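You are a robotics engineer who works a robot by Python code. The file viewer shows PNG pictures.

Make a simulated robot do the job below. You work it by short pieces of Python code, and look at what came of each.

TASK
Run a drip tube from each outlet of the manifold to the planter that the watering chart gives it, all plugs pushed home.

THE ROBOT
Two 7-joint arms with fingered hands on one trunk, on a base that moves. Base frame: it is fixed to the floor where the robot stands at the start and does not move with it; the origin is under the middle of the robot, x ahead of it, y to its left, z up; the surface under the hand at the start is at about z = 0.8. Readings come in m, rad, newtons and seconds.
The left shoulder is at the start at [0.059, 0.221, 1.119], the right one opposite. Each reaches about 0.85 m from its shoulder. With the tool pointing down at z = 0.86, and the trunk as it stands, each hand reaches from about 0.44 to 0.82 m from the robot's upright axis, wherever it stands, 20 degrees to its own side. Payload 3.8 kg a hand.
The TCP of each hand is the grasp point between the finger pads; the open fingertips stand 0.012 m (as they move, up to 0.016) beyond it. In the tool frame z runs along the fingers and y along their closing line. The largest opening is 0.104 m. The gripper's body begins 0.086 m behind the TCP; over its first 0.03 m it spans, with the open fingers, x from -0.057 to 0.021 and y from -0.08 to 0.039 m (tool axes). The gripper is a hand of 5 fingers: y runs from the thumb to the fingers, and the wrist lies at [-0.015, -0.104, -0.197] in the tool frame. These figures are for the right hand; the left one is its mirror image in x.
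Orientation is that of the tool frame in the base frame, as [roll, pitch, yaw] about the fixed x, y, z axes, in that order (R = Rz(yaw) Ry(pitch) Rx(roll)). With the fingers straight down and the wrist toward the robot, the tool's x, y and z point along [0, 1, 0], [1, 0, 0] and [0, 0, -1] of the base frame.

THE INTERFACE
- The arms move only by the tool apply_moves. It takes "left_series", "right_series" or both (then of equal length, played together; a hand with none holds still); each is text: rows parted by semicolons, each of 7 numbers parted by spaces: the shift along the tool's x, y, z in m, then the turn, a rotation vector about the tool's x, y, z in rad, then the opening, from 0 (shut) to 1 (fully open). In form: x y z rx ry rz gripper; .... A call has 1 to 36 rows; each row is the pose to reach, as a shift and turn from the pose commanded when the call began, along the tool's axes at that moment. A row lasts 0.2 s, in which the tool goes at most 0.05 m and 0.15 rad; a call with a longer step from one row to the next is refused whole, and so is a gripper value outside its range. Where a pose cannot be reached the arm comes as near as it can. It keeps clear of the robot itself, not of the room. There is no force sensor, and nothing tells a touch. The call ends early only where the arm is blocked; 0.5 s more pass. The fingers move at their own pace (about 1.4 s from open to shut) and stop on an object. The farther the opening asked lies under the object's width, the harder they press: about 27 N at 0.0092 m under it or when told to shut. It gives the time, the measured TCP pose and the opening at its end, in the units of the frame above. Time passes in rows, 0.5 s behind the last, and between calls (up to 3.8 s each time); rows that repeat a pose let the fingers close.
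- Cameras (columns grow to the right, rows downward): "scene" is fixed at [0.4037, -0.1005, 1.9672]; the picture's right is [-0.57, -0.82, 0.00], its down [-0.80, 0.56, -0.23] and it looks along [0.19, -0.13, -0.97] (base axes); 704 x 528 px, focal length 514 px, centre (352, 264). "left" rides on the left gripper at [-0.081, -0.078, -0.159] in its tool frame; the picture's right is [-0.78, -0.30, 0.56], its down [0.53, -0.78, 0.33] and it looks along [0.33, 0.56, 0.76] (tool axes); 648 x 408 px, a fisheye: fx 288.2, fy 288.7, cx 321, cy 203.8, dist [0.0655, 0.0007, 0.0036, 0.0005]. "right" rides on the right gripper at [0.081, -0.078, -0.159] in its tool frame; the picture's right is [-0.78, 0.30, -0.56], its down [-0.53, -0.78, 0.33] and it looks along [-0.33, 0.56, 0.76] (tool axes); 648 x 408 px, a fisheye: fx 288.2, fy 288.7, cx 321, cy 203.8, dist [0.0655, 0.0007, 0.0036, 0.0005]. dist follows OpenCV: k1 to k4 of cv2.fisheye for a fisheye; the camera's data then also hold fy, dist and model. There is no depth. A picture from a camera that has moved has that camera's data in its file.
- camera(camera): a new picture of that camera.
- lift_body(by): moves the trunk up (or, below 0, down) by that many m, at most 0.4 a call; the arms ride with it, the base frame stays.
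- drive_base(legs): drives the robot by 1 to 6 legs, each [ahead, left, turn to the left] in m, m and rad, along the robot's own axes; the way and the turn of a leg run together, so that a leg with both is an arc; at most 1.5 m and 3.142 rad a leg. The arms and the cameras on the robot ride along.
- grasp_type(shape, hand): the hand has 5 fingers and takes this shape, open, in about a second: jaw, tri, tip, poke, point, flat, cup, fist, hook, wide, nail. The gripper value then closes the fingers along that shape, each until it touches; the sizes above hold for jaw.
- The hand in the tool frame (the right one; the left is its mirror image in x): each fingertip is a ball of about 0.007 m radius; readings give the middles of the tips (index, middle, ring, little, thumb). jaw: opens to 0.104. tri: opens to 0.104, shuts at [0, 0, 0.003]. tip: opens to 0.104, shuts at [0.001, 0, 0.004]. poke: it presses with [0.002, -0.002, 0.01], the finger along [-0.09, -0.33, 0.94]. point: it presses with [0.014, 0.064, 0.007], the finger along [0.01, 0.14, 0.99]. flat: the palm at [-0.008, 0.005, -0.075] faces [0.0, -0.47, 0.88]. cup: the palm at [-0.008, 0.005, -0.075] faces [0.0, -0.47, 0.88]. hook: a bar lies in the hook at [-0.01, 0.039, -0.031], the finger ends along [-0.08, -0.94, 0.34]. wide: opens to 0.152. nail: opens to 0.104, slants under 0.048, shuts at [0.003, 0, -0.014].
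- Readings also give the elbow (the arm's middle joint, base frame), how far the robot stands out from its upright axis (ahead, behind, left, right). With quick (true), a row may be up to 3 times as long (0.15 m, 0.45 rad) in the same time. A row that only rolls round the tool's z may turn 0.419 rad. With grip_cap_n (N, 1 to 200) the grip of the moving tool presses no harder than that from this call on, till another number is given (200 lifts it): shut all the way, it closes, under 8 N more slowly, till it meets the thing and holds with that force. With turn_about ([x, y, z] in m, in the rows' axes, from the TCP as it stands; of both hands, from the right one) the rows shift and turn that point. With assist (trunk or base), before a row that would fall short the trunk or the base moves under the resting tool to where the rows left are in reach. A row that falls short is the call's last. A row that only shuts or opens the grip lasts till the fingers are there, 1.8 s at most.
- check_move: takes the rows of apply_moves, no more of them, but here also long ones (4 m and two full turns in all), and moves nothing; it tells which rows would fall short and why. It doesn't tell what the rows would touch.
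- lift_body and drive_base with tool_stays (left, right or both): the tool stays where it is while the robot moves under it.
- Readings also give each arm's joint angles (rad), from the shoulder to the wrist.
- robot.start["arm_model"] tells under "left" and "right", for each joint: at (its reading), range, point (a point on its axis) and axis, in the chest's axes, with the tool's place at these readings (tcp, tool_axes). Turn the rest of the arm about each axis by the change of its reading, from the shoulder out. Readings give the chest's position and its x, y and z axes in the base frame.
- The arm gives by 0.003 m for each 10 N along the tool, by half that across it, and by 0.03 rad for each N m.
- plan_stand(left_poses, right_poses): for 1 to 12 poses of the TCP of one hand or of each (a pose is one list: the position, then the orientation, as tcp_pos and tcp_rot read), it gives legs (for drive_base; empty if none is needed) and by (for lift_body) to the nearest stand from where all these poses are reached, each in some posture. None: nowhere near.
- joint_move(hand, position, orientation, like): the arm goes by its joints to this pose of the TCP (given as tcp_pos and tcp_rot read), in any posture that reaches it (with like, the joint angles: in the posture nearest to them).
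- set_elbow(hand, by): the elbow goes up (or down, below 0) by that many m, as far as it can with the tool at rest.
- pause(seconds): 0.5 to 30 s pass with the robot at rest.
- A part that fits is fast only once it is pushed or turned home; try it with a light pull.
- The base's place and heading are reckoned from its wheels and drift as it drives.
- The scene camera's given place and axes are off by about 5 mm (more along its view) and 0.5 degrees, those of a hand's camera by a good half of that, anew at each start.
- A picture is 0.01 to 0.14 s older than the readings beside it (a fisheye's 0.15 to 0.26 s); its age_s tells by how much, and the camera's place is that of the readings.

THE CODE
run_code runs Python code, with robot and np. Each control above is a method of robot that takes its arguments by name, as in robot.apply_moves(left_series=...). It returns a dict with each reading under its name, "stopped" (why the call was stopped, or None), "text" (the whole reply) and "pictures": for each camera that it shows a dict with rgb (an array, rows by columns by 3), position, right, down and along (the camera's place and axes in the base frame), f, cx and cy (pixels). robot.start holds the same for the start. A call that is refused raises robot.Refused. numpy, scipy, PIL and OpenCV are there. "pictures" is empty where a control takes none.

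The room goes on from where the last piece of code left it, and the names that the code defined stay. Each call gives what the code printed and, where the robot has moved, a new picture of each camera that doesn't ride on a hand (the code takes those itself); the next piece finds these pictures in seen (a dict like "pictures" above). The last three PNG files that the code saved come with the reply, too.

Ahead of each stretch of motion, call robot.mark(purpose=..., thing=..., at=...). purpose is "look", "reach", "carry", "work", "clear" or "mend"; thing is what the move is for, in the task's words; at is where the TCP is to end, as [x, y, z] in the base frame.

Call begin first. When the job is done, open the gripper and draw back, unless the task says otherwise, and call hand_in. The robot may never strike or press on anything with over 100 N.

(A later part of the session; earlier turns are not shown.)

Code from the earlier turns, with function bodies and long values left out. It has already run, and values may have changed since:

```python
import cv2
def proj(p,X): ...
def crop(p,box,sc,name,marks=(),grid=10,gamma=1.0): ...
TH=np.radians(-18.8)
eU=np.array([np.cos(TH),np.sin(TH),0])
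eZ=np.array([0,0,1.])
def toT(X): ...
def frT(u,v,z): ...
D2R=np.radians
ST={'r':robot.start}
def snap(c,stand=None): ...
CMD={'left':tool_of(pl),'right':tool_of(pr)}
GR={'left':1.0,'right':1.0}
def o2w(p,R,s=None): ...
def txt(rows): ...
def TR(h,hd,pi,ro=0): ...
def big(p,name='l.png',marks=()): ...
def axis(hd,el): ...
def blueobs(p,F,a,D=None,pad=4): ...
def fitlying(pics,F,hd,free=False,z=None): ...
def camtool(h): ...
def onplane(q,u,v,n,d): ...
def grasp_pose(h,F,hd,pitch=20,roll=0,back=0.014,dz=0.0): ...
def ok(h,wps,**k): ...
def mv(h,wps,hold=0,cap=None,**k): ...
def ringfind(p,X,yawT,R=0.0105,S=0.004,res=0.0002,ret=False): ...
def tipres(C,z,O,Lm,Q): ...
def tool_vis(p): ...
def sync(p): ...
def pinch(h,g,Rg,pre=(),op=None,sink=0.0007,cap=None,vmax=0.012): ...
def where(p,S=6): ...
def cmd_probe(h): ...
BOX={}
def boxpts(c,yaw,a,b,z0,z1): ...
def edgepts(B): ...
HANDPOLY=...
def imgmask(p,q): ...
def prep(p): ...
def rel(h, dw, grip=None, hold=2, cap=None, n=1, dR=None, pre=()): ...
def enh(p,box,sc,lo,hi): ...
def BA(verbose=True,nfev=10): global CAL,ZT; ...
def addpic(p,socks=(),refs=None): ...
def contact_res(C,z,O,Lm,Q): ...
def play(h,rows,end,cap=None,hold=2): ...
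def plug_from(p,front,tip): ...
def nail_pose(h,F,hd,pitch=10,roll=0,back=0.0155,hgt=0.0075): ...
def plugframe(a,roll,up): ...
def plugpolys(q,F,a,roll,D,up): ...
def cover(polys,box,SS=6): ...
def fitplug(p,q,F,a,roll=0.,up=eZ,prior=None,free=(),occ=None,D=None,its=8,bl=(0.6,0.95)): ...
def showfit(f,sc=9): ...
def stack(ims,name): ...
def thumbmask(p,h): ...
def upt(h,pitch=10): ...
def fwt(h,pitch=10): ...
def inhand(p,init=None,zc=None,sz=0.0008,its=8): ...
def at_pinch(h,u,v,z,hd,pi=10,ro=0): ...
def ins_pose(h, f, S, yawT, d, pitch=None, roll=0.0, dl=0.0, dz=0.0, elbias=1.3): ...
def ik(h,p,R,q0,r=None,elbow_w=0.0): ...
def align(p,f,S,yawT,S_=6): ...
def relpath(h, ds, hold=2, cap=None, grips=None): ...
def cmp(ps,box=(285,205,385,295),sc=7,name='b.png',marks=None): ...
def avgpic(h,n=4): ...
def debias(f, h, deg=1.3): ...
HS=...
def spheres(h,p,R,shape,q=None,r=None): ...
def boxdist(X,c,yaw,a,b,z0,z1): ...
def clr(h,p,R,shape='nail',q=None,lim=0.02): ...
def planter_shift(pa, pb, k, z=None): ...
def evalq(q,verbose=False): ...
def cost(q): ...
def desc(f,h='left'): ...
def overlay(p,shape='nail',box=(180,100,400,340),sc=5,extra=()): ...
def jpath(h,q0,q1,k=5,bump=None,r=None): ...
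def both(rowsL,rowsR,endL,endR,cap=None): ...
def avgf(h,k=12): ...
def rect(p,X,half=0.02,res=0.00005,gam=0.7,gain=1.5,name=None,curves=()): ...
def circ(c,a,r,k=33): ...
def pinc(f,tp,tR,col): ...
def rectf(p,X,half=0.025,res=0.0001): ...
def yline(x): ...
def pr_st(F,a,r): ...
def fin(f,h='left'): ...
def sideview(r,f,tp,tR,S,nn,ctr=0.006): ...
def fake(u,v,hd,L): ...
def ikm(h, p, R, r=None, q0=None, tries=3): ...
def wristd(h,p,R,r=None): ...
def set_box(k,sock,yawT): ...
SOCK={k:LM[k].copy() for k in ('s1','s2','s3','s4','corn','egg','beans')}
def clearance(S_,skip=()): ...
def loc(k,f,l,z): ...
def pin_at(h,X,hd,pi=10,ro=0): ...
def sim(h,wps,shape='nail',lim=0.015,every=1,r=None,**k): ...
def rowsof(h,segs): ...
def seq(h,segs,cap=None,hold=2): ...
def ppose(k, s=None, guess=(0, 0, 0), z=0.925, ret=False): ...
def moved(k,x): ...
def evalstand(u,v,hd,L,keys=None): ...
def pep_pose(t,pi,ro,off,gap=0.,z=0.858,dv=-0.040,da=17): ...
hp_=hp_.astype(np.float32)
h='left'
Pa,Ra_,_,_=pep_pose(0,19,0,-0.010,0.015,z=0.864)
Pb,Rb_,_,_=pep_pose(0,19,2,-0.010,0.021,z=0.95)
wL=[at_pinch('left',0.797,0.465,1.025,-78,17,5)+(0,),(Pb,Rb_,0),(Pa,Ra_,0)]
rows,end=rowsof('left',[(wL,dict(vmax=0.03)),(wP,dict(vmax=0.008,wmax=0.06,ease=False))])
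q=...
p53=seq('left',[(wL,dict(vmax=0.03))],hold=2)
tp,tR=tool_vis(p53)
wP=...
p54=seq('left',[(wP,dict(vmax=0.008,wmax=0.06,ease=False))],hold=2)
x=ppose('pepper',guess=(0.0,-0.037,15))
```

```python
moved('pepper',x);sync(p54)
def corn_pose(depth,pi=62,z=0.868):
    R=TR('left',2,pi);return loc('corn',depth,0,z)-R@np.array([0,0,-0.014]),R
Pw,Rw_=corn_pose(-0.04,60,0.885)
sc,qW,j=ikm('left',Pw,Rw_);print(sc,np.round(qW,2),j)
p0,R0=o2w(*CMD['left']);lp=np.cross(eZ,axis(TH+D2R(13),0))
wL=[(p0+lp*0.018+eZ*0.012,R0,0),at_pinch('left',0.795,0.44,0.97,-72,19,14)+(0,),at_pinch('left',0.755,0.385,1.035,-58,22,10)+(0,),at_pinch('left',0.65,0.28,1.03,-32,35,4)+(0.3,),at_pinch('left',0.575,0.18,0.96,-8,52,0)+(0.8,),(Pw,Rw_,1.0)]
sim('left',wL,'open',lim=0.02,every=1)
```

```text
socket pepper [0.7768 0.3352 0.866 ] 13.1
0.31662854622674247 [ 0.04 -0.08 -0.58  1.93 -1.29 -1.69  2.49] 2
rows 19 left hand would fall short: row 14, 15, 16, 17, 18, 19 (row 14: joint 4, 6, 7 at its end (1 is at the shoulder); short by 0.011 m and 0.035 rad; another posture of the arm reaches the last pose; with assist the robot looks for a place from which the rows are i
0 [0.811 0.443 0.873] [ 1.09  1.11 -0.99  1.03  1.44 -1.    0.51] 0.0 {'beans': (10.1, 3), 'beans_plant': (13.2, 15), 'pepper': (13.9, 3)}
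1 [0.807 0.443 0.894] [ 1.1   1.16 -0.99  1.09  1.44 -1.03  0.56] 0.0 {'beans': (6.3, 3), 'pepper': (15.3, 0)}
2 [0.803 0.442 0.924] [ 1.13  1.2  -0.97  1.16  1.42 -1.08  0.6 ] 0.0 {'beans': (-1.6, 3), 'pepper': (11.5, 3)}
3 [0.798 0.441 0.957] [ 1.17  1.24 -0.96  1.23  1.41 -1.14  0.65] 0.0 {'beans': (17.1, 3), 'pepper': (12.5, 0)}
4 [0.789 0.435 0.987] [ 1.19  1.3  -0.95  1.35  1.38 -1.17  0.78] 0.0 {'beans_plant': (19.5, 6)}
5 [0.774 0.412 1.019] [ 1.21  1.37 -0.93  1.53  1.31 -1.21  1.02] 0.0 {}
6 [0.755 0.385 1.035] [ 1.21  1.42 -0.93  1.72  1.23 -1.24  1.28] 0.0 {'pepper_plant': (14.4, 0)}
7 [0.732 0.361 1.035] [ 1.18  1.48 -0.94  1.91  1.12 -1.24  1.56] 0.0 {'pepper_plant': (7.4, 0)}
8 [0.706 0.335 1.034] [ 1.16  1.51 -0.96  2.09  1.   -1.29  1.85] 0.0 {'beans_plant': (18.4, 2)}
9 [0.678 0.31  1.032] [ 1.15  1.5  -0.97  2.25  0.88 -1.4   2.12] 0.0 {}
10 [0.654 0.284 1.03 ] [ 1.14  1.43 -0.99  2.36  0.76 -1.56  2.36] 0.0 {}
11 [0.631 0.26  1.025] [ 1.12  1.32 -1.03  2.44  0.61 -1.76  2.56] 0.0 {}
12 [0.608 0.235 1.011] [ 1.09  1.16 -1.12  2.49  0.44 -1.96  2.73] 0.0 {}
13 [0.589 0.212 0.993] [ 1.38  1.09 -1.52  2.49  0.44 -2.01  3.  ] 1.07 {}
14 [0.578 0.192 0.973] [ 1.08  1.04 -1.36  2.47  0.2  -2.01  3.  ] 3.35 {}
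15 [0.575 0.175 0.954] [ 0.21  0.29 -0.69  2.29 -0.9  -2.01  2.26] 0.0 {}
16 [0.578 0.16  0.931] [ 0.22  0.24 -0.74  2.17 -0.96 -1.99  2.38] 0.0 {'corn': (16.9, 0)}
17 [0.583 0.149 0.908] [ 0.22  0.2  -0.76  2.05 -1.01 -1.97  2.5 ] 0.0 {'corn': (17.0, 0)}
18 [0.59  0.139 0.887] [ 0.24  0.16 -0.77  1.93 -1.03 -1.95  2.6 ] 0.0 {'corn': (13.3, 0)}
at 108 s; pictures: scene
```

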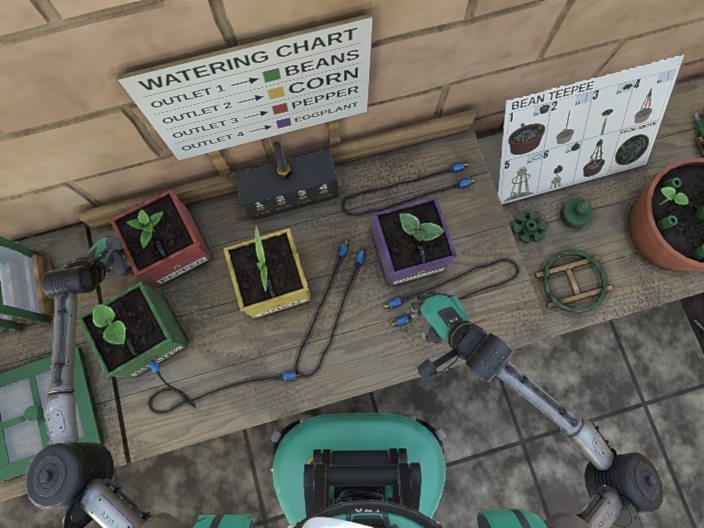

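```python
def corn_pose(depth,pi=52,z=0.866,du=0.):
    R=TR('right',92,pi);return loc('corn',0.068+du,-0.067+depth,z)-R@np.array([0.006,0,-0.014]),R
for pi in (45,52,58):
  for depth in (0.015,0.022):
    p_,R_=corn_pose(depth,pi);sc,q,j=ikm('right',p_,R_,q0=np.array(ST['r']['right_joint angles']));o=clearance(spheres('right',p_,R_,'wide',q))
    print(pi,depth,round(sc,2),j,np.round(q,2),{k:(round(v.min()*1000),int(v.argmin())) for k,v in o.items() if v.min()<0.025},np.round(o['corn'][:15]*1000).astype(int).tolist())
Pw,Rw_=corn_pose(-0.045,48,0.90)
wR=[(frT(0.59,-0.05,0.935),TR('right',94,28),0.7),(Pw,Rw_,1.0)]
sim('right',wR,'open',lim=0.025)
wL=[(p0+lp*0.018+eZ*0.012,R0,0),at_pinch('left',0.797,0.44,0.97,-75,19,14)+(0,),at_pinch('left',0.75,0.385,1.035,-75,14,8)+(0,),at_pinch('left',0.63,0.30,1.01,-85,10,3)+(0.1,),at_pinch('left',0.535,0.255,0.925,-95,10,0)+(0.22,)]
sim('left',wL,'nail0',lim=0.02,every=1)
```

```text
45 0.015 0.59 2 [ 0.96  0.19 -1.05  1.23  1.1  -0.66  0.67] {'corn': (-1, 5), 'egg': (18, 17)} [9, 9, 13, 28, 8, -1, 39, 0, 10, 11, 29, 52, 20, 51, 11]
45 0.022 0.58 2 [ 0.98  0.18 -1.08  1.22  1.09 -0.65  0.69] {'corn': (-8, 5), 'egg': (23, 17)} [9, 9, 10, 21, 8, -8, 32, -5, 4, 4, 22, 45, 13, 45, 4]
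52 0.015 0.59 2 [ 0.92  0.19 -1.01  1.19  1.27 -0.6   0.53] {'corn': (2, 7), 'egg': (-4, 17), 'egg_plant': (17, 17)} [9, 9, 11, 25, 8, 2, 38, 2, 15, 17, 32, 52, 27, 54, 17]
52 0.022 0.58 2 [ 0.93  0.18 -1.04  1.19  1.26 -0.59  0.55] {'corn': (-5, 5), 'egg': (1, 17), 'egg_plant': (23, 17)} [9, 9, 9, 19, 8, -5, 31, -4, 8, 11, 25, 45, 20, 47, 11]
58 0.015 0.58 2 [ 0.89  0.18 -0.98  1.15  1.45 -0.57  0.38] {'corn': (3, 7), 'egg': (-21, 17), 'egg_plant': (10, 17), 'table': (24, 3)} [9, 9, 10, 22, 8, 5, 37, 3, 18, 22, 34, 52, 32, 55, 22]
58 0.022 0.57 2 [ 0.9   0.17 -1.    1.14  1.44 -0.55  0.4 ] {'corn': (-3, 7), 'egg': (-15, 17), 'egg_plant': (15, 17), 'table': (24, 3)} [9, 9, 9, 16, 8, -2, 30, -3, 11, 15, 27, 45, 25, 48, 15]
rows 9 every row is in reach
0 [ 0.519 -0.122  0.93 ] [ 0.61  0.86 -0.61  2.2   0.88 -1.26  0.63] 0.0 {'egg': (20.4, 1)}
1 [ 0.538 -0.103  0.939] [ 0.66  0.78 -0.63  2.14  0.9  -1.27  0.65] 0.0 {'egg': (1.4, 1)}
2 [ 0.561 -0.081  0.946] [ 0.7   0.68 -0.64  2.05  0.92 -1.26  0.67] 0.0 {'egg': (-5.5, 2), 'egg_plant': (12.8, 2)}
3 [ 0.586 -0.058  0.949] [ 0.74  0.59 -0.66  1.95  0.93 -1.23  0.67] 0.0 {'egg': (0.8, 2), 'egg_plant': (8.9, 5)}
4 [ 0.612 -0.036  0.946] [ 0.76  0.49 -0.67  1.83  0.94 -1.17  0.66] 0.0 {'egg': (17.2, 5), 'egg_plant': (7.3, 9)}
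5 [ 0.639 -0.015  0.938] [ 0.78  0.4  -0.68  1.7   0.96 -1.1   0.64] 0.0 {'egg': (22.1, 9), 'egg_plant': (12.7, 11)}
6 [0.663 0.003 0.925] [ 0.79  0.32 -0.69  1.56  0.99 -1.02  0.59] 0.0 {'egg': (19.3, 11), 'egg_plant': (15.0, 13)}
7 [0.685 0.018 0.91 ] [ 0.8   0.24 -0.69  1.42  1.03 -0.95  0.52] 0.0 {'egg': (17.8, 13), 'egg_plant': (7.9, 14)}
8 [0.701 0.028 0.898] [ 0.82  0.18 -0.68  1.3   1.08 -0.89  0.45] 0.0 {'corn': (22.4, 0), 'egg': (8.8, 13), 'egg_plant': (-5.8, 14)}
rows 15 left hand would fall short: row 14, 15 (row 14: joint 4 at its end (1 is at the shoulder); short by 0.014 m and 0.017 rad; the last pose is in reach with the trunk moved by 0.05 m; with assist the robot looks for a place from which the rows are in reach)
0 [0.811 0.443 0.874] [ 1.09  1.12 -0.99  1.03  1.44 -1.    0.51] 0.0 {'beans_plant': (13.5, 19), 'pepper': (18.0, 5)}
1 [0.807 0.443 0.896] [ 1.11  1.16 -0.98  1.09  1.44 -1.04  0.54] 0.0 {'beans': (18.4, 5), 'pepper': (16.6, 4)}
2 [0.804 0.442 0.929] [ 1.15  1.2  -0.97  1.15  1.44 -1.1   0.56] 0.0 {}
3 [0.798 0.44  0.965] [ 1.19  1.23 -0.95  1.21  1.44 -1.16  0.58] 0.0 {}
4 [0.786 0.43  0.997] [ 1.22  1.29 -0.94  1.34  1.39 -1.21  0.66] 0.0 {}
5 [0.766 0.403 1.027] [ 1.24  1.35 -0.93  1.53  1.34 -1.26  0.79] 0.0 {}
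6 [0.741 0.377 1.035] [ 1.23  1.41 -0.93  1.71  1.29 -1.26  0.89] 0.0 {}
7 [0.71  0.352 1.031] [ 1.21  1.48 -0.95  1.88  1.28 -1.23  0.97] 0.0 {}
8 [0.675 0.327 1.023] [ 1.19  1.55 -0.97  2.06  1.25 -1.2   1.04] 0.0 {}
9 [0.641 0.306 1.014] [ 1.17  1.61 -0.99  2.21  1.21 -1.17  1.12] 0.0 {}
10 [0.613 0.291 1.002] [ 1.15  1.66 -1.02  2.32  1.16 -1.12  1.17] 0.0 {}
11 [0.588 0.278 0.984] [ 1.12  1.71 -1.06  2.42  1.08 -1.06  1.22] 0.0 {}
12 [0.567 0.268 0.963] [ 1.08  1.73 -1.12  2.49  0.98 -0.99  1.28] 0.0 {}
13 [0.549 0.26  0.943] [ 1.86  1.73 -1.95  2.51  0.89 -1.03  1.22] 0.61 {}
14 [0.535 0.255 0.925] [ 2.2   1.77 -2.34  2.51  0.84 -1.03  1.16] 1.28 {}
at 108 s; pictures: scene
```

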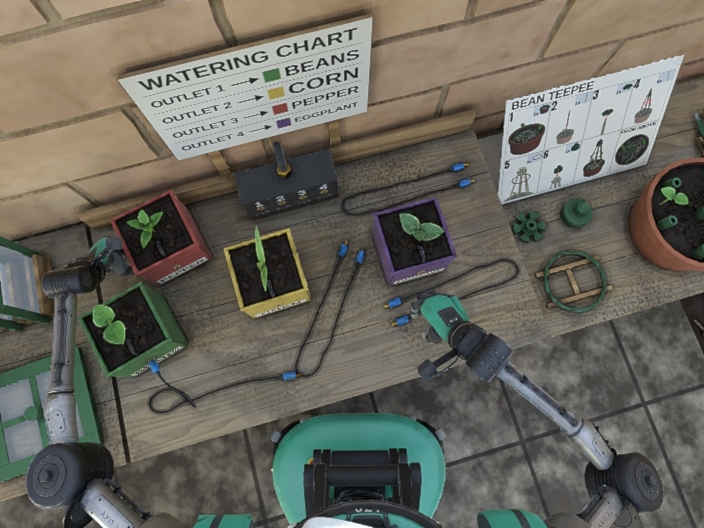

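```python
ctL=camtool('left');hpL=HANDPOLY.astype(np.float32)
def sees(h,p,R,X):
    ct=camtool(h);uv=proj(ct,R.T@(X-p));hp=hpL if h=='left' else hp_
    return bool((12<uv[0]<636)&(12<uv[1]<396)&(np.hypot(uv[0]-321,uv[1]-204)<320)&(cv2.pointPolygonTest(hp,(float(uv[0]),float(uv[1])),True)<-8))
tg={'C2':frT(0.53,-0.10,0.86),'C1':frT(0.57,-0.09,0.86),'egg':SOCK['egg'],'s4':SOCK['s4']}
keep=BOX['corn'];BOX['corn']=(keep[0]-eU*0.042,keep[1])
for hd in (-90,-110,-130,-150):
  for pi,ro in ((10,0),(25,0),(40,0),(25,-20),(40,-20),(55,0)):
    p_,R_=at_pinch('left',0.51,0.13,0.885,hd,pi,ro);C=p_+R_@ctL['position'];sc,q,j=ikm('left',p_,R_,q0=np.array([1.1,1.5,-1,2.2,1.2,-1.1,0.8]))
    print(hd,pi,ro,np.round(toT(C),2),round(sc,2),j,[k for k,X in tg.items() if sees('left',p_,R_,X)],clr('left',p_,R_,'nail',q,0.03))
BOX['corn']=keep
```

```text
-90 10 0 [0.43 0.08 1.05] -0.07 4 ['C2', 'C1', 'egg'] {'corn': (15.9, 2), 'corn_plant': (15.3, 2)}
-90 25 0 [0.43 0.12 1.05] -0.13 4 ['C2', 'C1', 'egg', 's4'] {'corn': (16.0, 2), 'corn_plant': (15.9, 2)}
-90 40 0 [0.43 0.16 1.05] -0.07 4 ['C2', 'C1', 'egg', 's4'] {'corn': (16.7, 2), 'corn_plant': (17.4, 2)}
-90 25 -20 [0.37 0.12 1.02] -0.17 4 ['C2', 'C1', 'egg', 's4'] {'corn': (25.5, 2), 'corn_plant': (21.5, 2)}
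-90 40 -20 [0.38 0.16 1.01] -0.04 4 ['C2', 'C1', 'egg', 's4'] {'corn': (24.3, 2), 'corn_plant': (20.5, 2)}
-90 55 0 [0.43 0.21 1.04] 0.06 4 ['C2', 'C1', 'egg', 's4'] {'corn': (18.3, 2), 'corn_plant': (20.1, 2)}
-110 10 0 [0.41 0.11 1.05] -0.04 4 ['C2', 'C1', 's4'] {'corn': (18.7, 2), 'corn_plant': (20.4, 2)}
-110 25 0 [0.43 0.15 1.05] 0.02 4 ['C2', 'C1', 'egg', 's4'] {'corn': (16.8, 2), 'corn_plant': (17.3, 2)}
-110 40 0 [0.44 0.19 1.05] 0.13 4 ['C2', 'C1', 'egg', 's4'] {'corn': (15.7, 2), 'corn_plant': (16.6, 2)}
-110 25 -20 [0.38 0.17 1.02] -0.04 4 ['C2', 'C1', 'egg', 's4'] {'corn': (25.5, 2), 'corn_plant': (21.7, 2)}
-110 40 -20 [0.4  0.21 1.01] 0.13 4 ['C2', 'C1', 'egg', 's4'] {'corn': (22.3, 13), 'corn_plant': (18.7, 2)}
-110 55 0 [0.46 0.23 1.04] 0.26 4 ['C2', 'C1', 'egg', 's4'] {'corn': (15.3, 12), 'corn_plant': (18.3, 2)}
-130 10 0 [0.41 0.14 1.05] 0.08 4 ['C2', 'C1', 's4'] {'corn': (11.0, 13), 'corn_plant': (7.4, 13)}
-130 25 0 [0.44 0.18 1.05] 0.2 4 ['C2', 'C1', 'egg', 's4'] {'corn': (0.5, 13), 'corn_plant': (8.1, 13)}
-130 40 0 [0.47 0.21 1.05] 0.33 4 ['C2', 'C1', 'egg', 's4'] {'corn': (-0.5, 13), 'corn_plant': (2.1, 12)}
-130 25 -20 [0.4  0.21 1.02] 0.16 4 ['C2', 'C1', 'egg', 's4'] {'corn': (11.0, 13), 'corn_plant': (17.5, 9)}
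-130 40 -20 [0.43 0.24 1.01] 0.33 4 ['C2', 'C1', 'egg', 's4'] {'corn': (2.3, 13), 'corn_plant': (14.0, 12)}
-130 55 0 [0.5  0.24 1.04] 0.47 4 ['C2', 'C1', 'egg', 's4'] {'corn': (-2.0, 13), 'corn_plant': (7.9, 12)}
-150 10 0 [0.42 0.17 1.05] 0.22 4 ['C2', 'C1', 'egg', 's4'] {'corn': (4.7, 13), 'corn_plant': (-2.5, 13)}
-150 25 0 [0.46 0.2  1.05] 0.37 4 ['C2', 'C1', 'egg', 's4'] {'corn': (-9.3, 13), 'corn_plant': (-13.3, 13)}
-150 40 0 [0.5  0.22 1.05] 0.53 4 ['C2', 'C1', 'egg', 's4'] {'corn': (-14.7, 15), 'corn_plant': (-2.0, 12)}
-150 25 -20 [0.43 0.24 1.02] 0.36 1 ['C2', 'C1', 'egg', 's4'] {'corn': (-2.7, 13), 'corn_plant': (-2.3, 13)}
-150 40 -20 [0.47 0.26 1.01] 0.55 4 ['C2', 'C1', 'egg', 's4'] {'corn': (-9.1, 15), 'corn_plant': (1.7, 13), 'beans': (24.1, 19)}
-150 55 0 [0.54 0.24 1.04] 0.7 4 ['C2', 'C1', 'egg', 's4'] {'corn': (-18.2, 17), 'corn_plant': (4.4, 12), 'beans': (21.2, 19)}
at 108 s; pictures: none, as the robot has not moved
```

```python
PWL,RWL=at_pinch('left',0.605,0.265,0.895,-92,30,0);print('cam',toT(PWL+RWL@ctL['position']),[k for k,X in tg.items() if sees('left',PWL,RWL,X)])
wL=[(p0+lp*0.018+eZ*0.012,R0,0),at_pinch('left',0.797,0.44,0.97,-75,19,14)+(0,),at_pinch('left',0.75,0.37,1.03,-80,22,8)+(0,),at_pinch('left',0.66,0.285,0.985,-88,27,3)+(0.1,),(PWL,RWL,0.22)]
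sim('left',wL,'nail',lim=0.025,every=1)
Pf,Rf=corn_pose(0.014,45);Pw=Pf-Rf[:,2]*0.055+eZ*0.008
wR=[(frT(0.525,-0.055,0.925),TR('right',95,18),0.4),(frT(0.60,0.0,0.925),TR('right',93,32),0.7),(Pw,Rf,1.0)]
sim('right',wR,'open',lim=0.025)
print(clr('right',Pw,Rf,'wide',lim=0.03))
```

```text
cam [0.5231 0.2734 1.0644] ['C1', 'egg', 's4']
rows 14 every row is in reach
0 [0.811 0.443 0.874] [ 1.09  1.12 -0.99  1.03  1.44 -1.    0.51] 0.0 {'beans': (19.3, 5), 'beans_plant': (13.5, 19), 'pepper': (16.0, 5)}
1 [0.807 0.443 0.897] [ 1.11  1.16 -0.98  1.09  1.44 -1.04  0.54] 0.0 {'beans': (16.5, 5), 'pepper': (15.8, 4)}
2 [0.803 0.442 0.931] [ 1.15  1.2  -0.97  1.15  1.44 -1.1   0.56] 0.0 {'beans': (22.2, 4), 'pepper': (18.0, 0)}
3 [0.798 0.44  0.966] [ 1.19  1.23 -0.95  1.21  1.44 -1.17  0.58] 0.0 {}
4 [0.786 0.427 0.995] [ 1.2   1.3  -0.93  1.33  1.45 -1.17  0.62] 0.0 {'beans_plant': (23.0, 5)}
5 [0.767 0.395 1.022] [ 1.2   1.37 -0.92  1.51  1.45 -1.16  0.72] 0.0 {'pepper_plant': (17.7, 0)}
6 [0.745 0.364 1.03 ] [ 1.17  1.44 -0.92  1.68  1.45 -1.1   0.81] 0.0 {}
7 [0.718 0.334 1.022] [ 1.14  1.51 -0.95  1.84  1.45 -1.    0.89] 0.0 {}
8 [0.689 0.306 1.006] [ 1.1   1.58 -0.99  1.99  1.41 -0.89  0.98] 0.0 {}
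9 [0.664 0.287 0.988] [ 1.06  1.64 -1.04  2.1   1.36 -0.77  1.05] 0.0 {}
10 [0.644 0.277 0.968] [ 1.02  1.68 -1.09  2.17  1.28 -0.66  1.11] 0.0 {}
11 [0.628 0.27  0.942] [ 0.98  1.7  -1.15  2.22  1.16 -0.56  1.19] 0.0 {}
12 [0.615 0.266 0.917] [ 0.95  1.7  -1.22  2.23  1.01 -0.47  1.28] 0.0 {'beans': (21.6, 13)}
13 [0.605 0.265 0.895] [ 0.93  1.69 -1.29  2.23  0.87 -0.4   1.37] 0.0 {'beans': (5.7, 15)}
rows 9 every row is in reach
0 [ 0.507 -0.112  0.928] [ 0.59  0.87 -0.63  2.25  0.84 -1.28  0.67] 0.0 {}
1 [ 0.514 -0.083  0.936] [ 0.63  0.78 -0.66  2.24  0.82 -1.32  0.72] 0.0 {}
2 [ 0.526 -0.055  0.939] [ 0.66  0.69 -0.69  2.19  0.8  -1.32  0.76] 0.0 {'egg': (17.4, 2)}
3 [ 0.553 -0.031  0.939] [ 0.68  0.59 -0.71  2.08  0.81 -1.27  0.77] 0.0 {'egg': (21.9, 5)}
4 [ 0.591 -0.011  0.939] [ 0.72  0.48 -0.71  1.92  0.84 -1.2   0.75] 0.0 {}
5 [0.624 0.009 0.936] [ 0.76  0.38 -0.72  1.77  0.86 -1.13  0.72] 0.0 {}
6 [0.654 0.026 0.928] [ 0.79  0.29 -0.72  1.62  0.89 -1.05  0.67] 0.0 {'corn': (20.6, 0)}
7 [0.68  0.039 0.919] [ 0.82  0.22 -0.72  1.46  0.93 -0.98  0.61] 0.0 {'corn': (9.0, 0)}
8 [0.7   0.048 0.911] [ 0.84  0.15 -0.71  1.33  0.98 -0.93  0.55] 0.0 {'corn': (2.9, 0), 'egg_plant': (18.7, 15)}
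{'corn': (17.2, 0), 'egg_plant': (18.7, 17)}
at 108 s; pictures: scene
```

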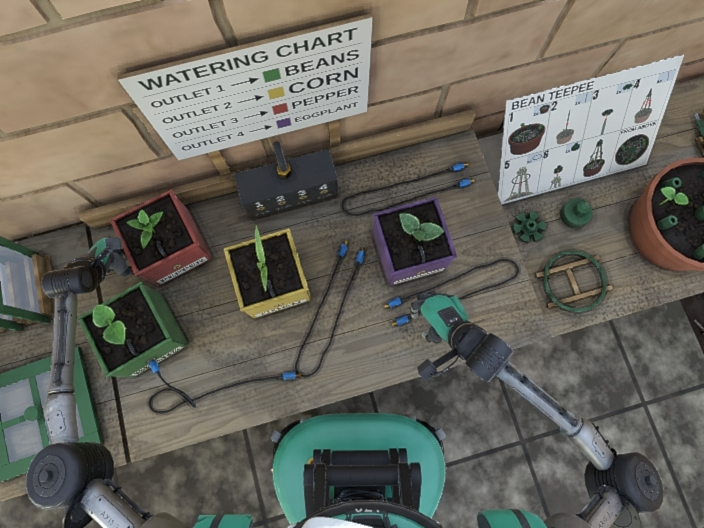

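```python
PWL,RWL=at_pinch('left',0.585,0.26,0.90,-106,32,0);print('cam',toT(PWL+RWL@ctL['position']),[k for k,X in tg.items() if sees('left',PWL,RWL,X)],clr('left',PWL,RWL,'nail',lim=0.03))
wL=[(p0+lp*0.018+eZ*0.012,R0,0),at_pinch('left',0.797,0.44,0.97,-75,19,14)+(0,),at_pinch('left',0.75,0.37,1.03,-83,22,8)+(0,),at_pinch('left',0.65,0.28,0.99,-97,28,3)+(0.1,),(PWL,RWL,0.22)]
Pq,Rq=frT(0.625,0.0,0.93),TR('right',93,38)
wR=[(frT(0.522,-0.055,0.927),TR('right',95,18),0.4),(Pq,Rq,0.9)]
print(clr('right',Pq,Rq,'wide',lim=0.04),clr('right',Pq,Rq,'open',lim=0.04))
rL_,eL=rowsof('left',[(wL,{})]);rR_,eR=rowsof('right',[(wR,dict(n=len(rL_)))])
robot.mark(purpose='reach',thing='corn planter, which stands too close before outlets 1 and 2',at=[float(x) for x in Pq])
l55,r55=both(rL_,rR_,eL,eR)
r=robot.grasp_type(shape='wide',hand='right');ST['r']=r;GR['right']=1.0;print(r['right_fingertips'],r['right_finger_gap'],r['t'])
r56=snap('right');r56['read']=r;where(r56);l56=snap('left');l56['read']=r;where(l56);big(r56,'r.png');big(l56)
x=ppose('pepper',guess=(0.0,-0.041,13));moved('pepper',x)
```

```text
cam [0.5092 0.2937 1.0691] ['C2', 'C1', 'egg', 's4'] {'beans': (10.3, 15)}
{'egg': (29.5, 11), 'egg_plant': (25.6, 13)} {'egg': (29.5, 9), 'egg_plant': (25.6, 11)}
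pics 86 87 t 112.6 stopped None []
 qR [0.747, 0.41, -0.668, 1.772, 0.942, -1.122, 0.679] qL [0.874, 1.707, -1.22, 2.171, 1.639, -0.332, 0.496]
[[0.0061, 0.0818, -0.0119], [-0.0115, 0.0816, -0.0119], [-0.0282, 0.0821, -0.0152], [-0.0446, 0.0758, -0.0348], [-0.0009, -0.0839, -0.0151]] 0.1481 113.5
reg 88 n 314 dp [-3.34 -1.64  1.    1.88  0.46 -0.8 ] sd [0.17 0.29 0.09 0.78 0.38 0.25]
  seen tcpT [0.6235 0.0022 0.9318] off cmd (T,mm) [-1.53  2.24  1.79] mrad(tool) [ 1.5 -2.3 -0.5]
reg 89 n 608 dp [ 0.23 -0.34 -0.   -0.47  1.34  0.18] sd [0.11 0.15 0.13 0.39 0.27 0.19]
  seen tcpT [0.5841 0.2511 0.8879] off cmd (T,mm) [ 0.56 -3.63  1.39] mrad(tool) [6.7 0.9 0.7]
  pepper: shift u 1.0 v -41.3 mm (|41.3|) turn 12.8 cost 0.44
  socket pepper [0.7767 0.3351 0.866 ] 13.0
at 114 s; pictures: scene, r.png, l.png
```

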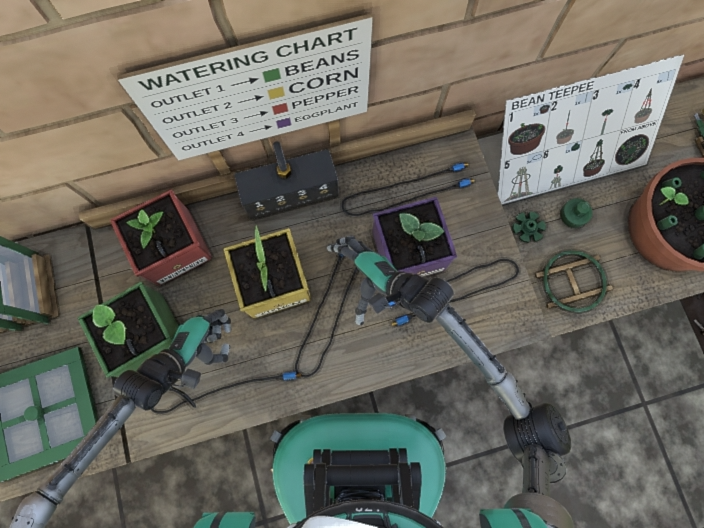

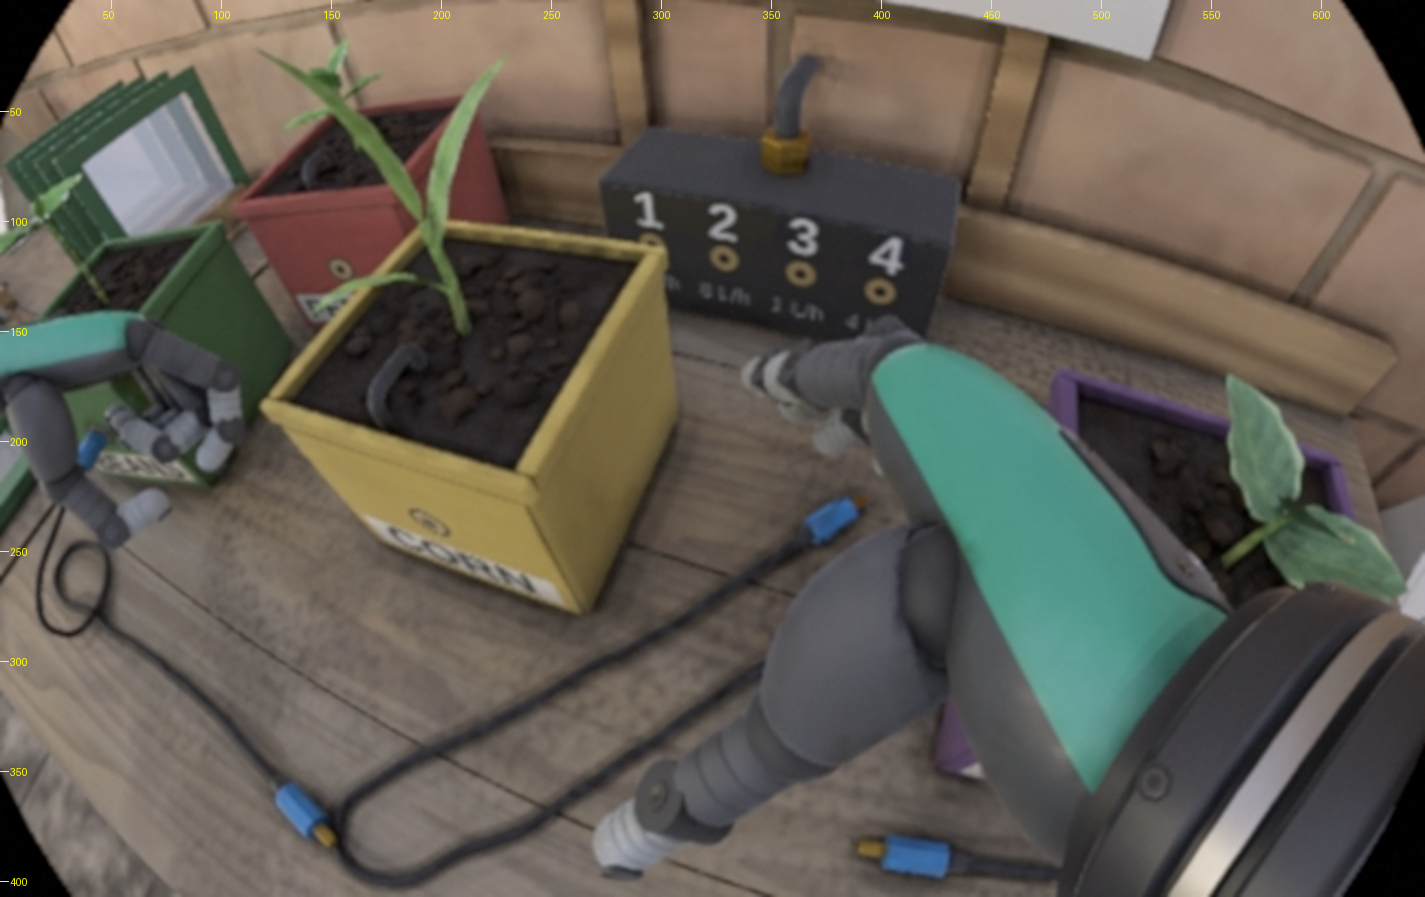

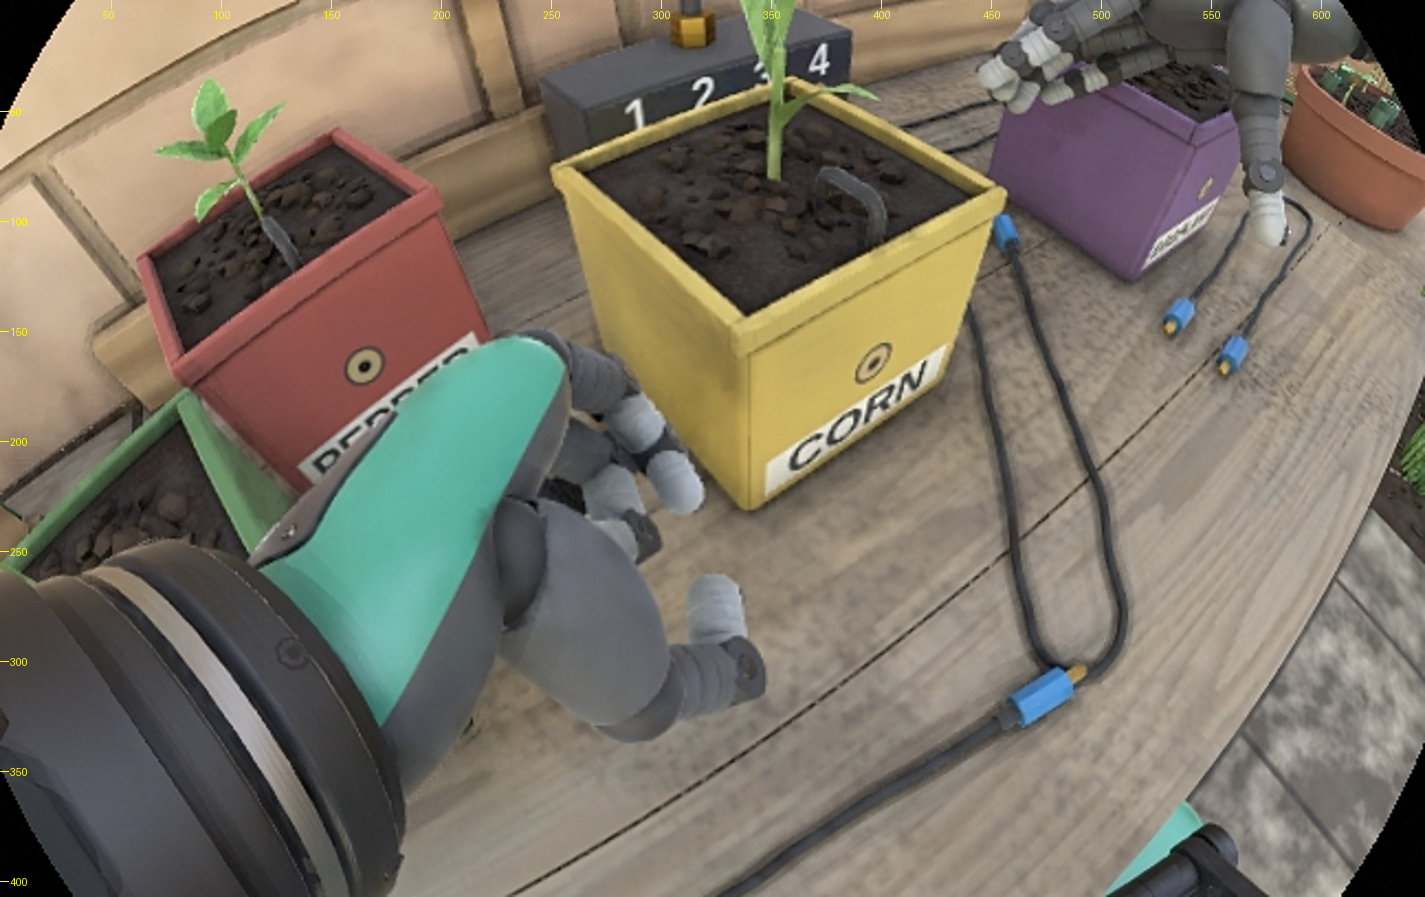

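```python
sync(r56);sync(l56)
HS['wide']=np.array([[0.006,0.082,-0.012,0.007],[-0.0115,0.082,-0.012,0.007],[-0.028,0.082,-0.015,0.007],[-0.045,0.076,-0.035,0.007],[-0.001,-0.084,-0.015,0.008],[0.008,0.064,-0.052,0.01],[-0.04,0.06,-0.058,0.01],[0,-0.074,-0.04,0.01],[0,-0.05,-0.07,0.018],[0.007,0.077,-0.031,0.008]])
def corn_pose(depth,pi=46,z=0.864,du=0.001):
    R=TR('right',92,pi);return loc('corn',0.068+du,-0.067+depth,z)-R@np.array([0.006,0,-0.012]),R
Pf,Rf=corn_pose(0.012);Pw=Pf-Rf[:,2]*0.04+eZ*0.004
sim('right',[(Pw,Rf,1.0),(Pf,Rf,1.0)],'wide',lim=0.025,vmax=0.018)
robot.mark(purpose='reach',thing='corn planter',at=[float(x) for x in Pf])
r57=seq('right',[([(Pw,Rf,1.0),(Pf,Rf,1.0)],dict(vmax=0.018))],hold=2);where(r57);big(r57,'r.png');l57=snap('left');crop(l57,(330,0,530,160),6,'b.png')
```

```text
rows 11 every row is in reach
0 [ 0.635 -0.     0.942] [ 0.77  0.37 -0.68  1.71  0.94 -1.11  0.67] 0.0 {}
1 [0.648 0.006 0.938] [ 0.79  0.34 -0.69  1.65  0.95 -1.08  0.64] 0.0 {}
2 [0.663 0.013 0.933] [ 0.81  0.3  -0.69  1.57  0.95 -1.05  0.62] 0.0 {}
3 [0.676 0.021 0.926] [ 0.82  0.25 -0.7   1.49  0.96 -1.02  0.59] 0.0 {}
4 [0.688 0.031 0.918] [ 0.84  0.21 -0.7   1.42  0.97 -0.98  0.56] 0.0 {'egg_plant': (22.9, 17)}
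5 [0.696 0.04  0.909] [ 0.84  0.17 -0.71  1.35  0.98 -0.94  0.54] 0.0 {'corn': (21.4, 0), 'egg_plant': (18.5, 17)}
6 [0.7  0.05 0.9 ] [ 0.83  0.14 -0.71  1.31  0.99 -0.91  0.52] 0.0 {'corn': (18.5, 0), 'egg_plant': (11.0, 18)}
7 [0.701 0.06  0.89 ] [ 0.82  0.12 -0.72  1.28  0.98 -0.88  0.51] 0.0 {'corn': (13.2, 0), 'egg': (23.6, 18), 'egg_plant': (9.6, 18)}
8 [0.701 0.069 0.88 ] [ 0.82  0.1  -0.73  1.25  0.97 -0.85  0.5 ] 0.0 {'corn': (9.6, 0), 'egg': (17.2, 18), 'egg_plant': (12.4, 18)}
9 [0.7   0.077 0.871] [ 0.81  0.08 -0.74  1.23  0.96 -0.83  0.5 ] 0.0 {'corn': (5.6, 9), 'egg': (12.9, 18), 'egg_plant': (17.0, 18)}
10 [0.7   0.084 0.863] [ 0.8   0.07 -0.75  1.21  0.95 -0.81  0.49] 0.0 {'corn': (3.0, 9), 'egg': (11.0, 18), 'egg_plant': (22.0, 18)}
pic 91 rows 13 t 116.4 stopped None gap 0.1518 tips [0.0066, 0.0828, -0.0147] [-0.0003, -0.0836, -0.0163] []
  q [0.84, 0.105, -0.806, 1.206, 1.014, -0.789, 0.503] elbowT [ 0.299  -0.1853  0.9673]
reg 91 n 185 dp [-2.49 -1.09  0.72  1.18  0.5   0.22] sd [0.25 0.32 0.09 1.25 0.54 0.21]
  seen tcpT [0.7013 0.0893 0.8545] off cmd (T,mm) [ 1.79 -3.15  3.13] mrad(tool) [ 5.7 -0.1 -3.6]
at 116 s; pictures: scene, r.png, b.png
```

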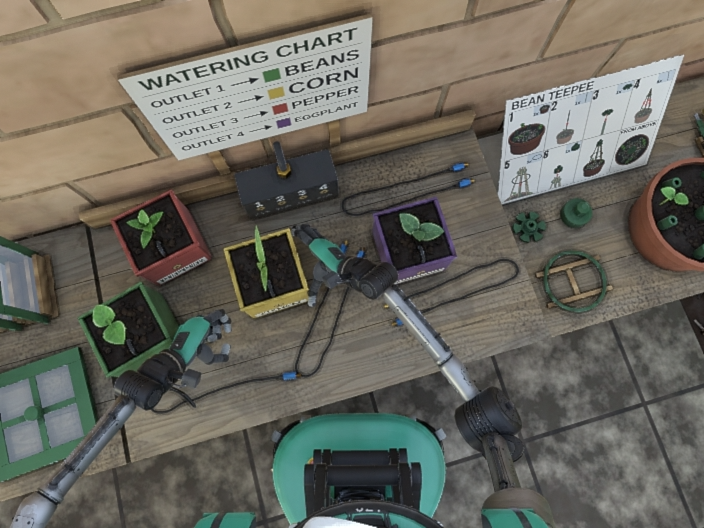

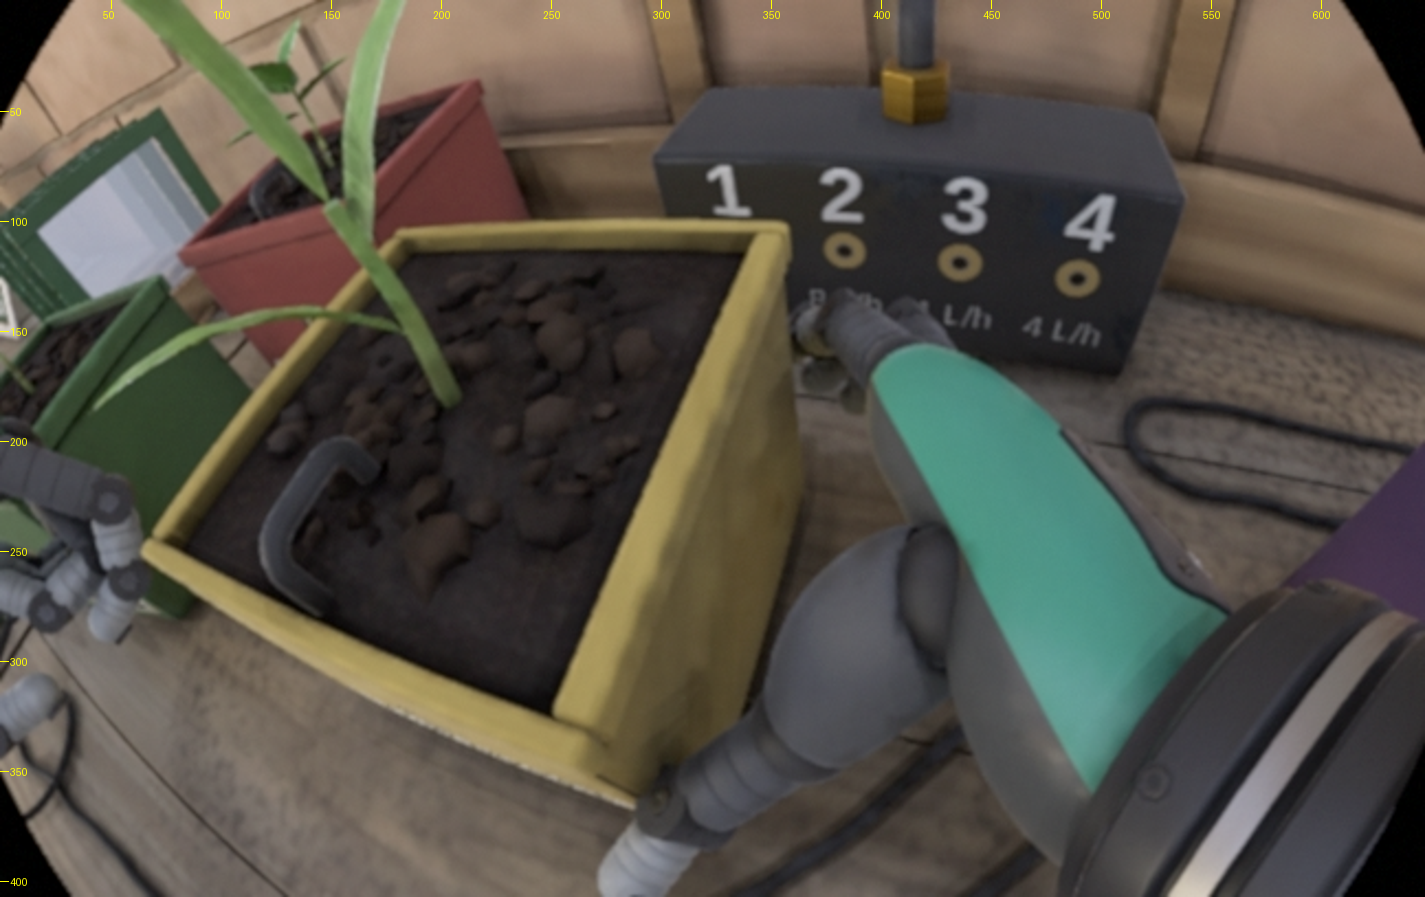

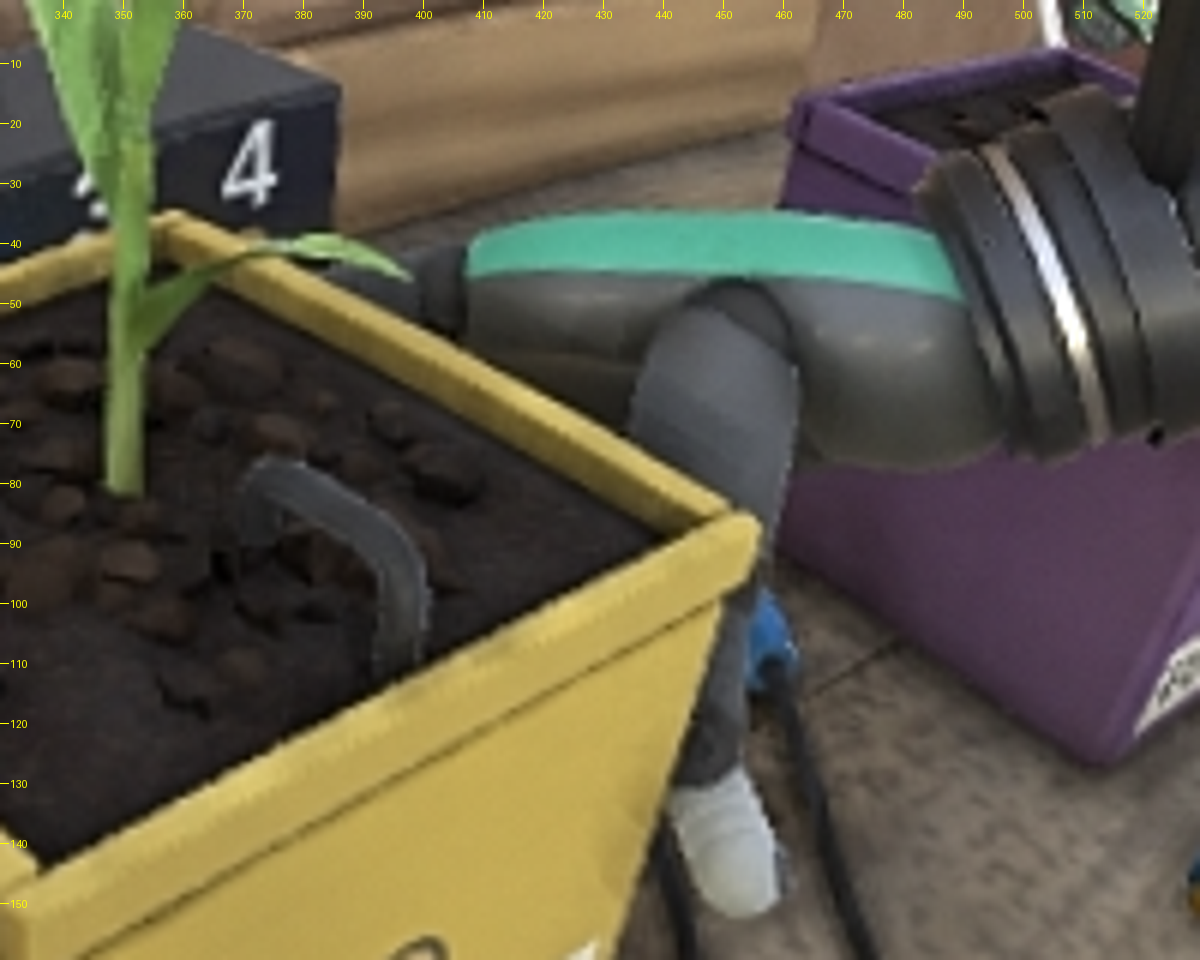

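```python
nc=axis(TH+D2R(2),0);lc_=np.cross(eZ,nc)
r58=rel('right',lc_*0.0045-eZ*0.001-nc*0.001,grip=0.82,hold=1,cap=22,n=1)
print(r58['read']['right_fingertips']);x=ppose('corn');big(r58,'r.png')
```

```text
pic 93 t 117.5 stopped None tcp [0.6954, -0.1356, 0.8522] gap 0.1453 tips [0.0049, 0.0808, -0.014] [-0.0002, -0.0807, -0.0117] []
[[0.0049, 0.0808, -0.014], [-0.0106, 0.0783, -0.0088], [-0.0274, 0.0743, -0.0084], [-0.0426, 0.0706, -0.03], [-0.0002, -0.0807, -0.0117]]
  corn: shift u 0.5 v 2.6 mm (|2.6|) turn -0.6 cost 0.29
at 117 s; pictures: scene, r.png
```

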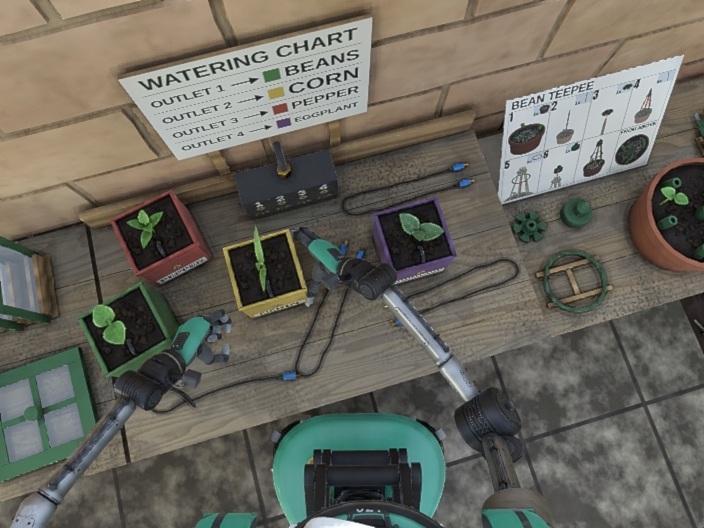

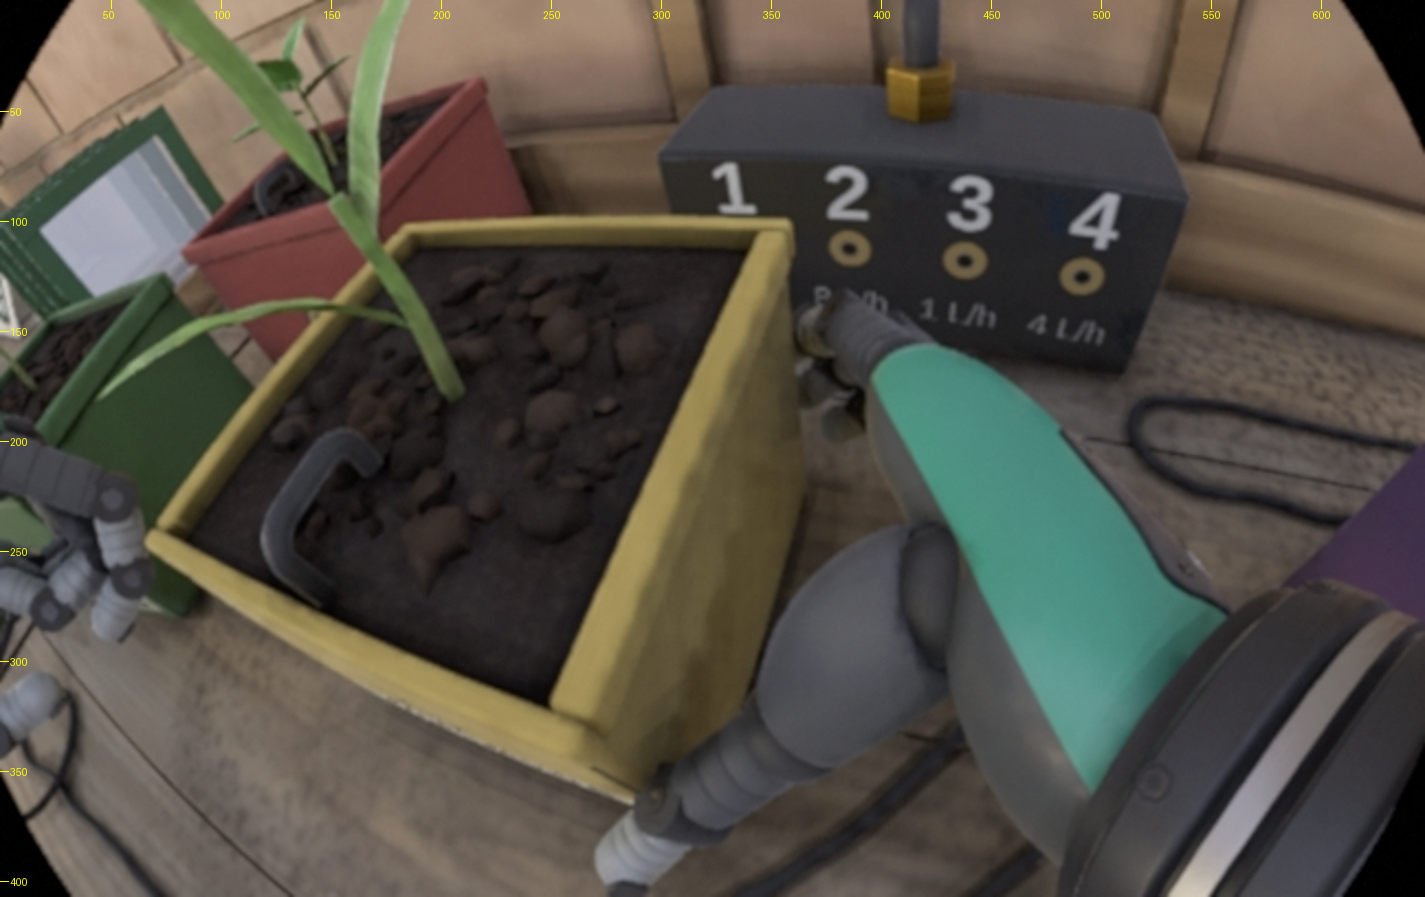

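```python
robot.mark(purpose='work',thing='slide the corn planter 4 cm away from the manifold',at=[float(x) for x in CMD['right'][0]-nc*0.042])
r59=relpath('right',[-nc*x for x in (0.003,0.009,0.016,0.024)],hold=1)
x=ppose('corn',guess=(-0.02,0.003,0));big(r59,'r.png');print(r59['read']['right_fingertips'])
```

```text
pic 95 rows 5 t 119.0 stopped None gap 0.1435 tips [0.0046, 0.0791, -0.0135] [0.0003, -0.0678, -0.0039] []
  q [0.766, 0.154, -0.815, 1.349, 0.925, -0.787, 0.602] elbowT [ 0.2805 -0.1974  0.9538]
  corn: shift u -13.6 v 12.4 mm (|18.4|) turn -7.9 cost 0.47
[[0.0046, 0.0791, -0.0135], [-0.011, 0.076, -0.007], [-0.0274, 0.0731, -0.0095], [-0.0428, 0.07, -0.0291], [0.0003, -0.0678, -0.0039]]
at 119 s; pictures: scene, r.png
```

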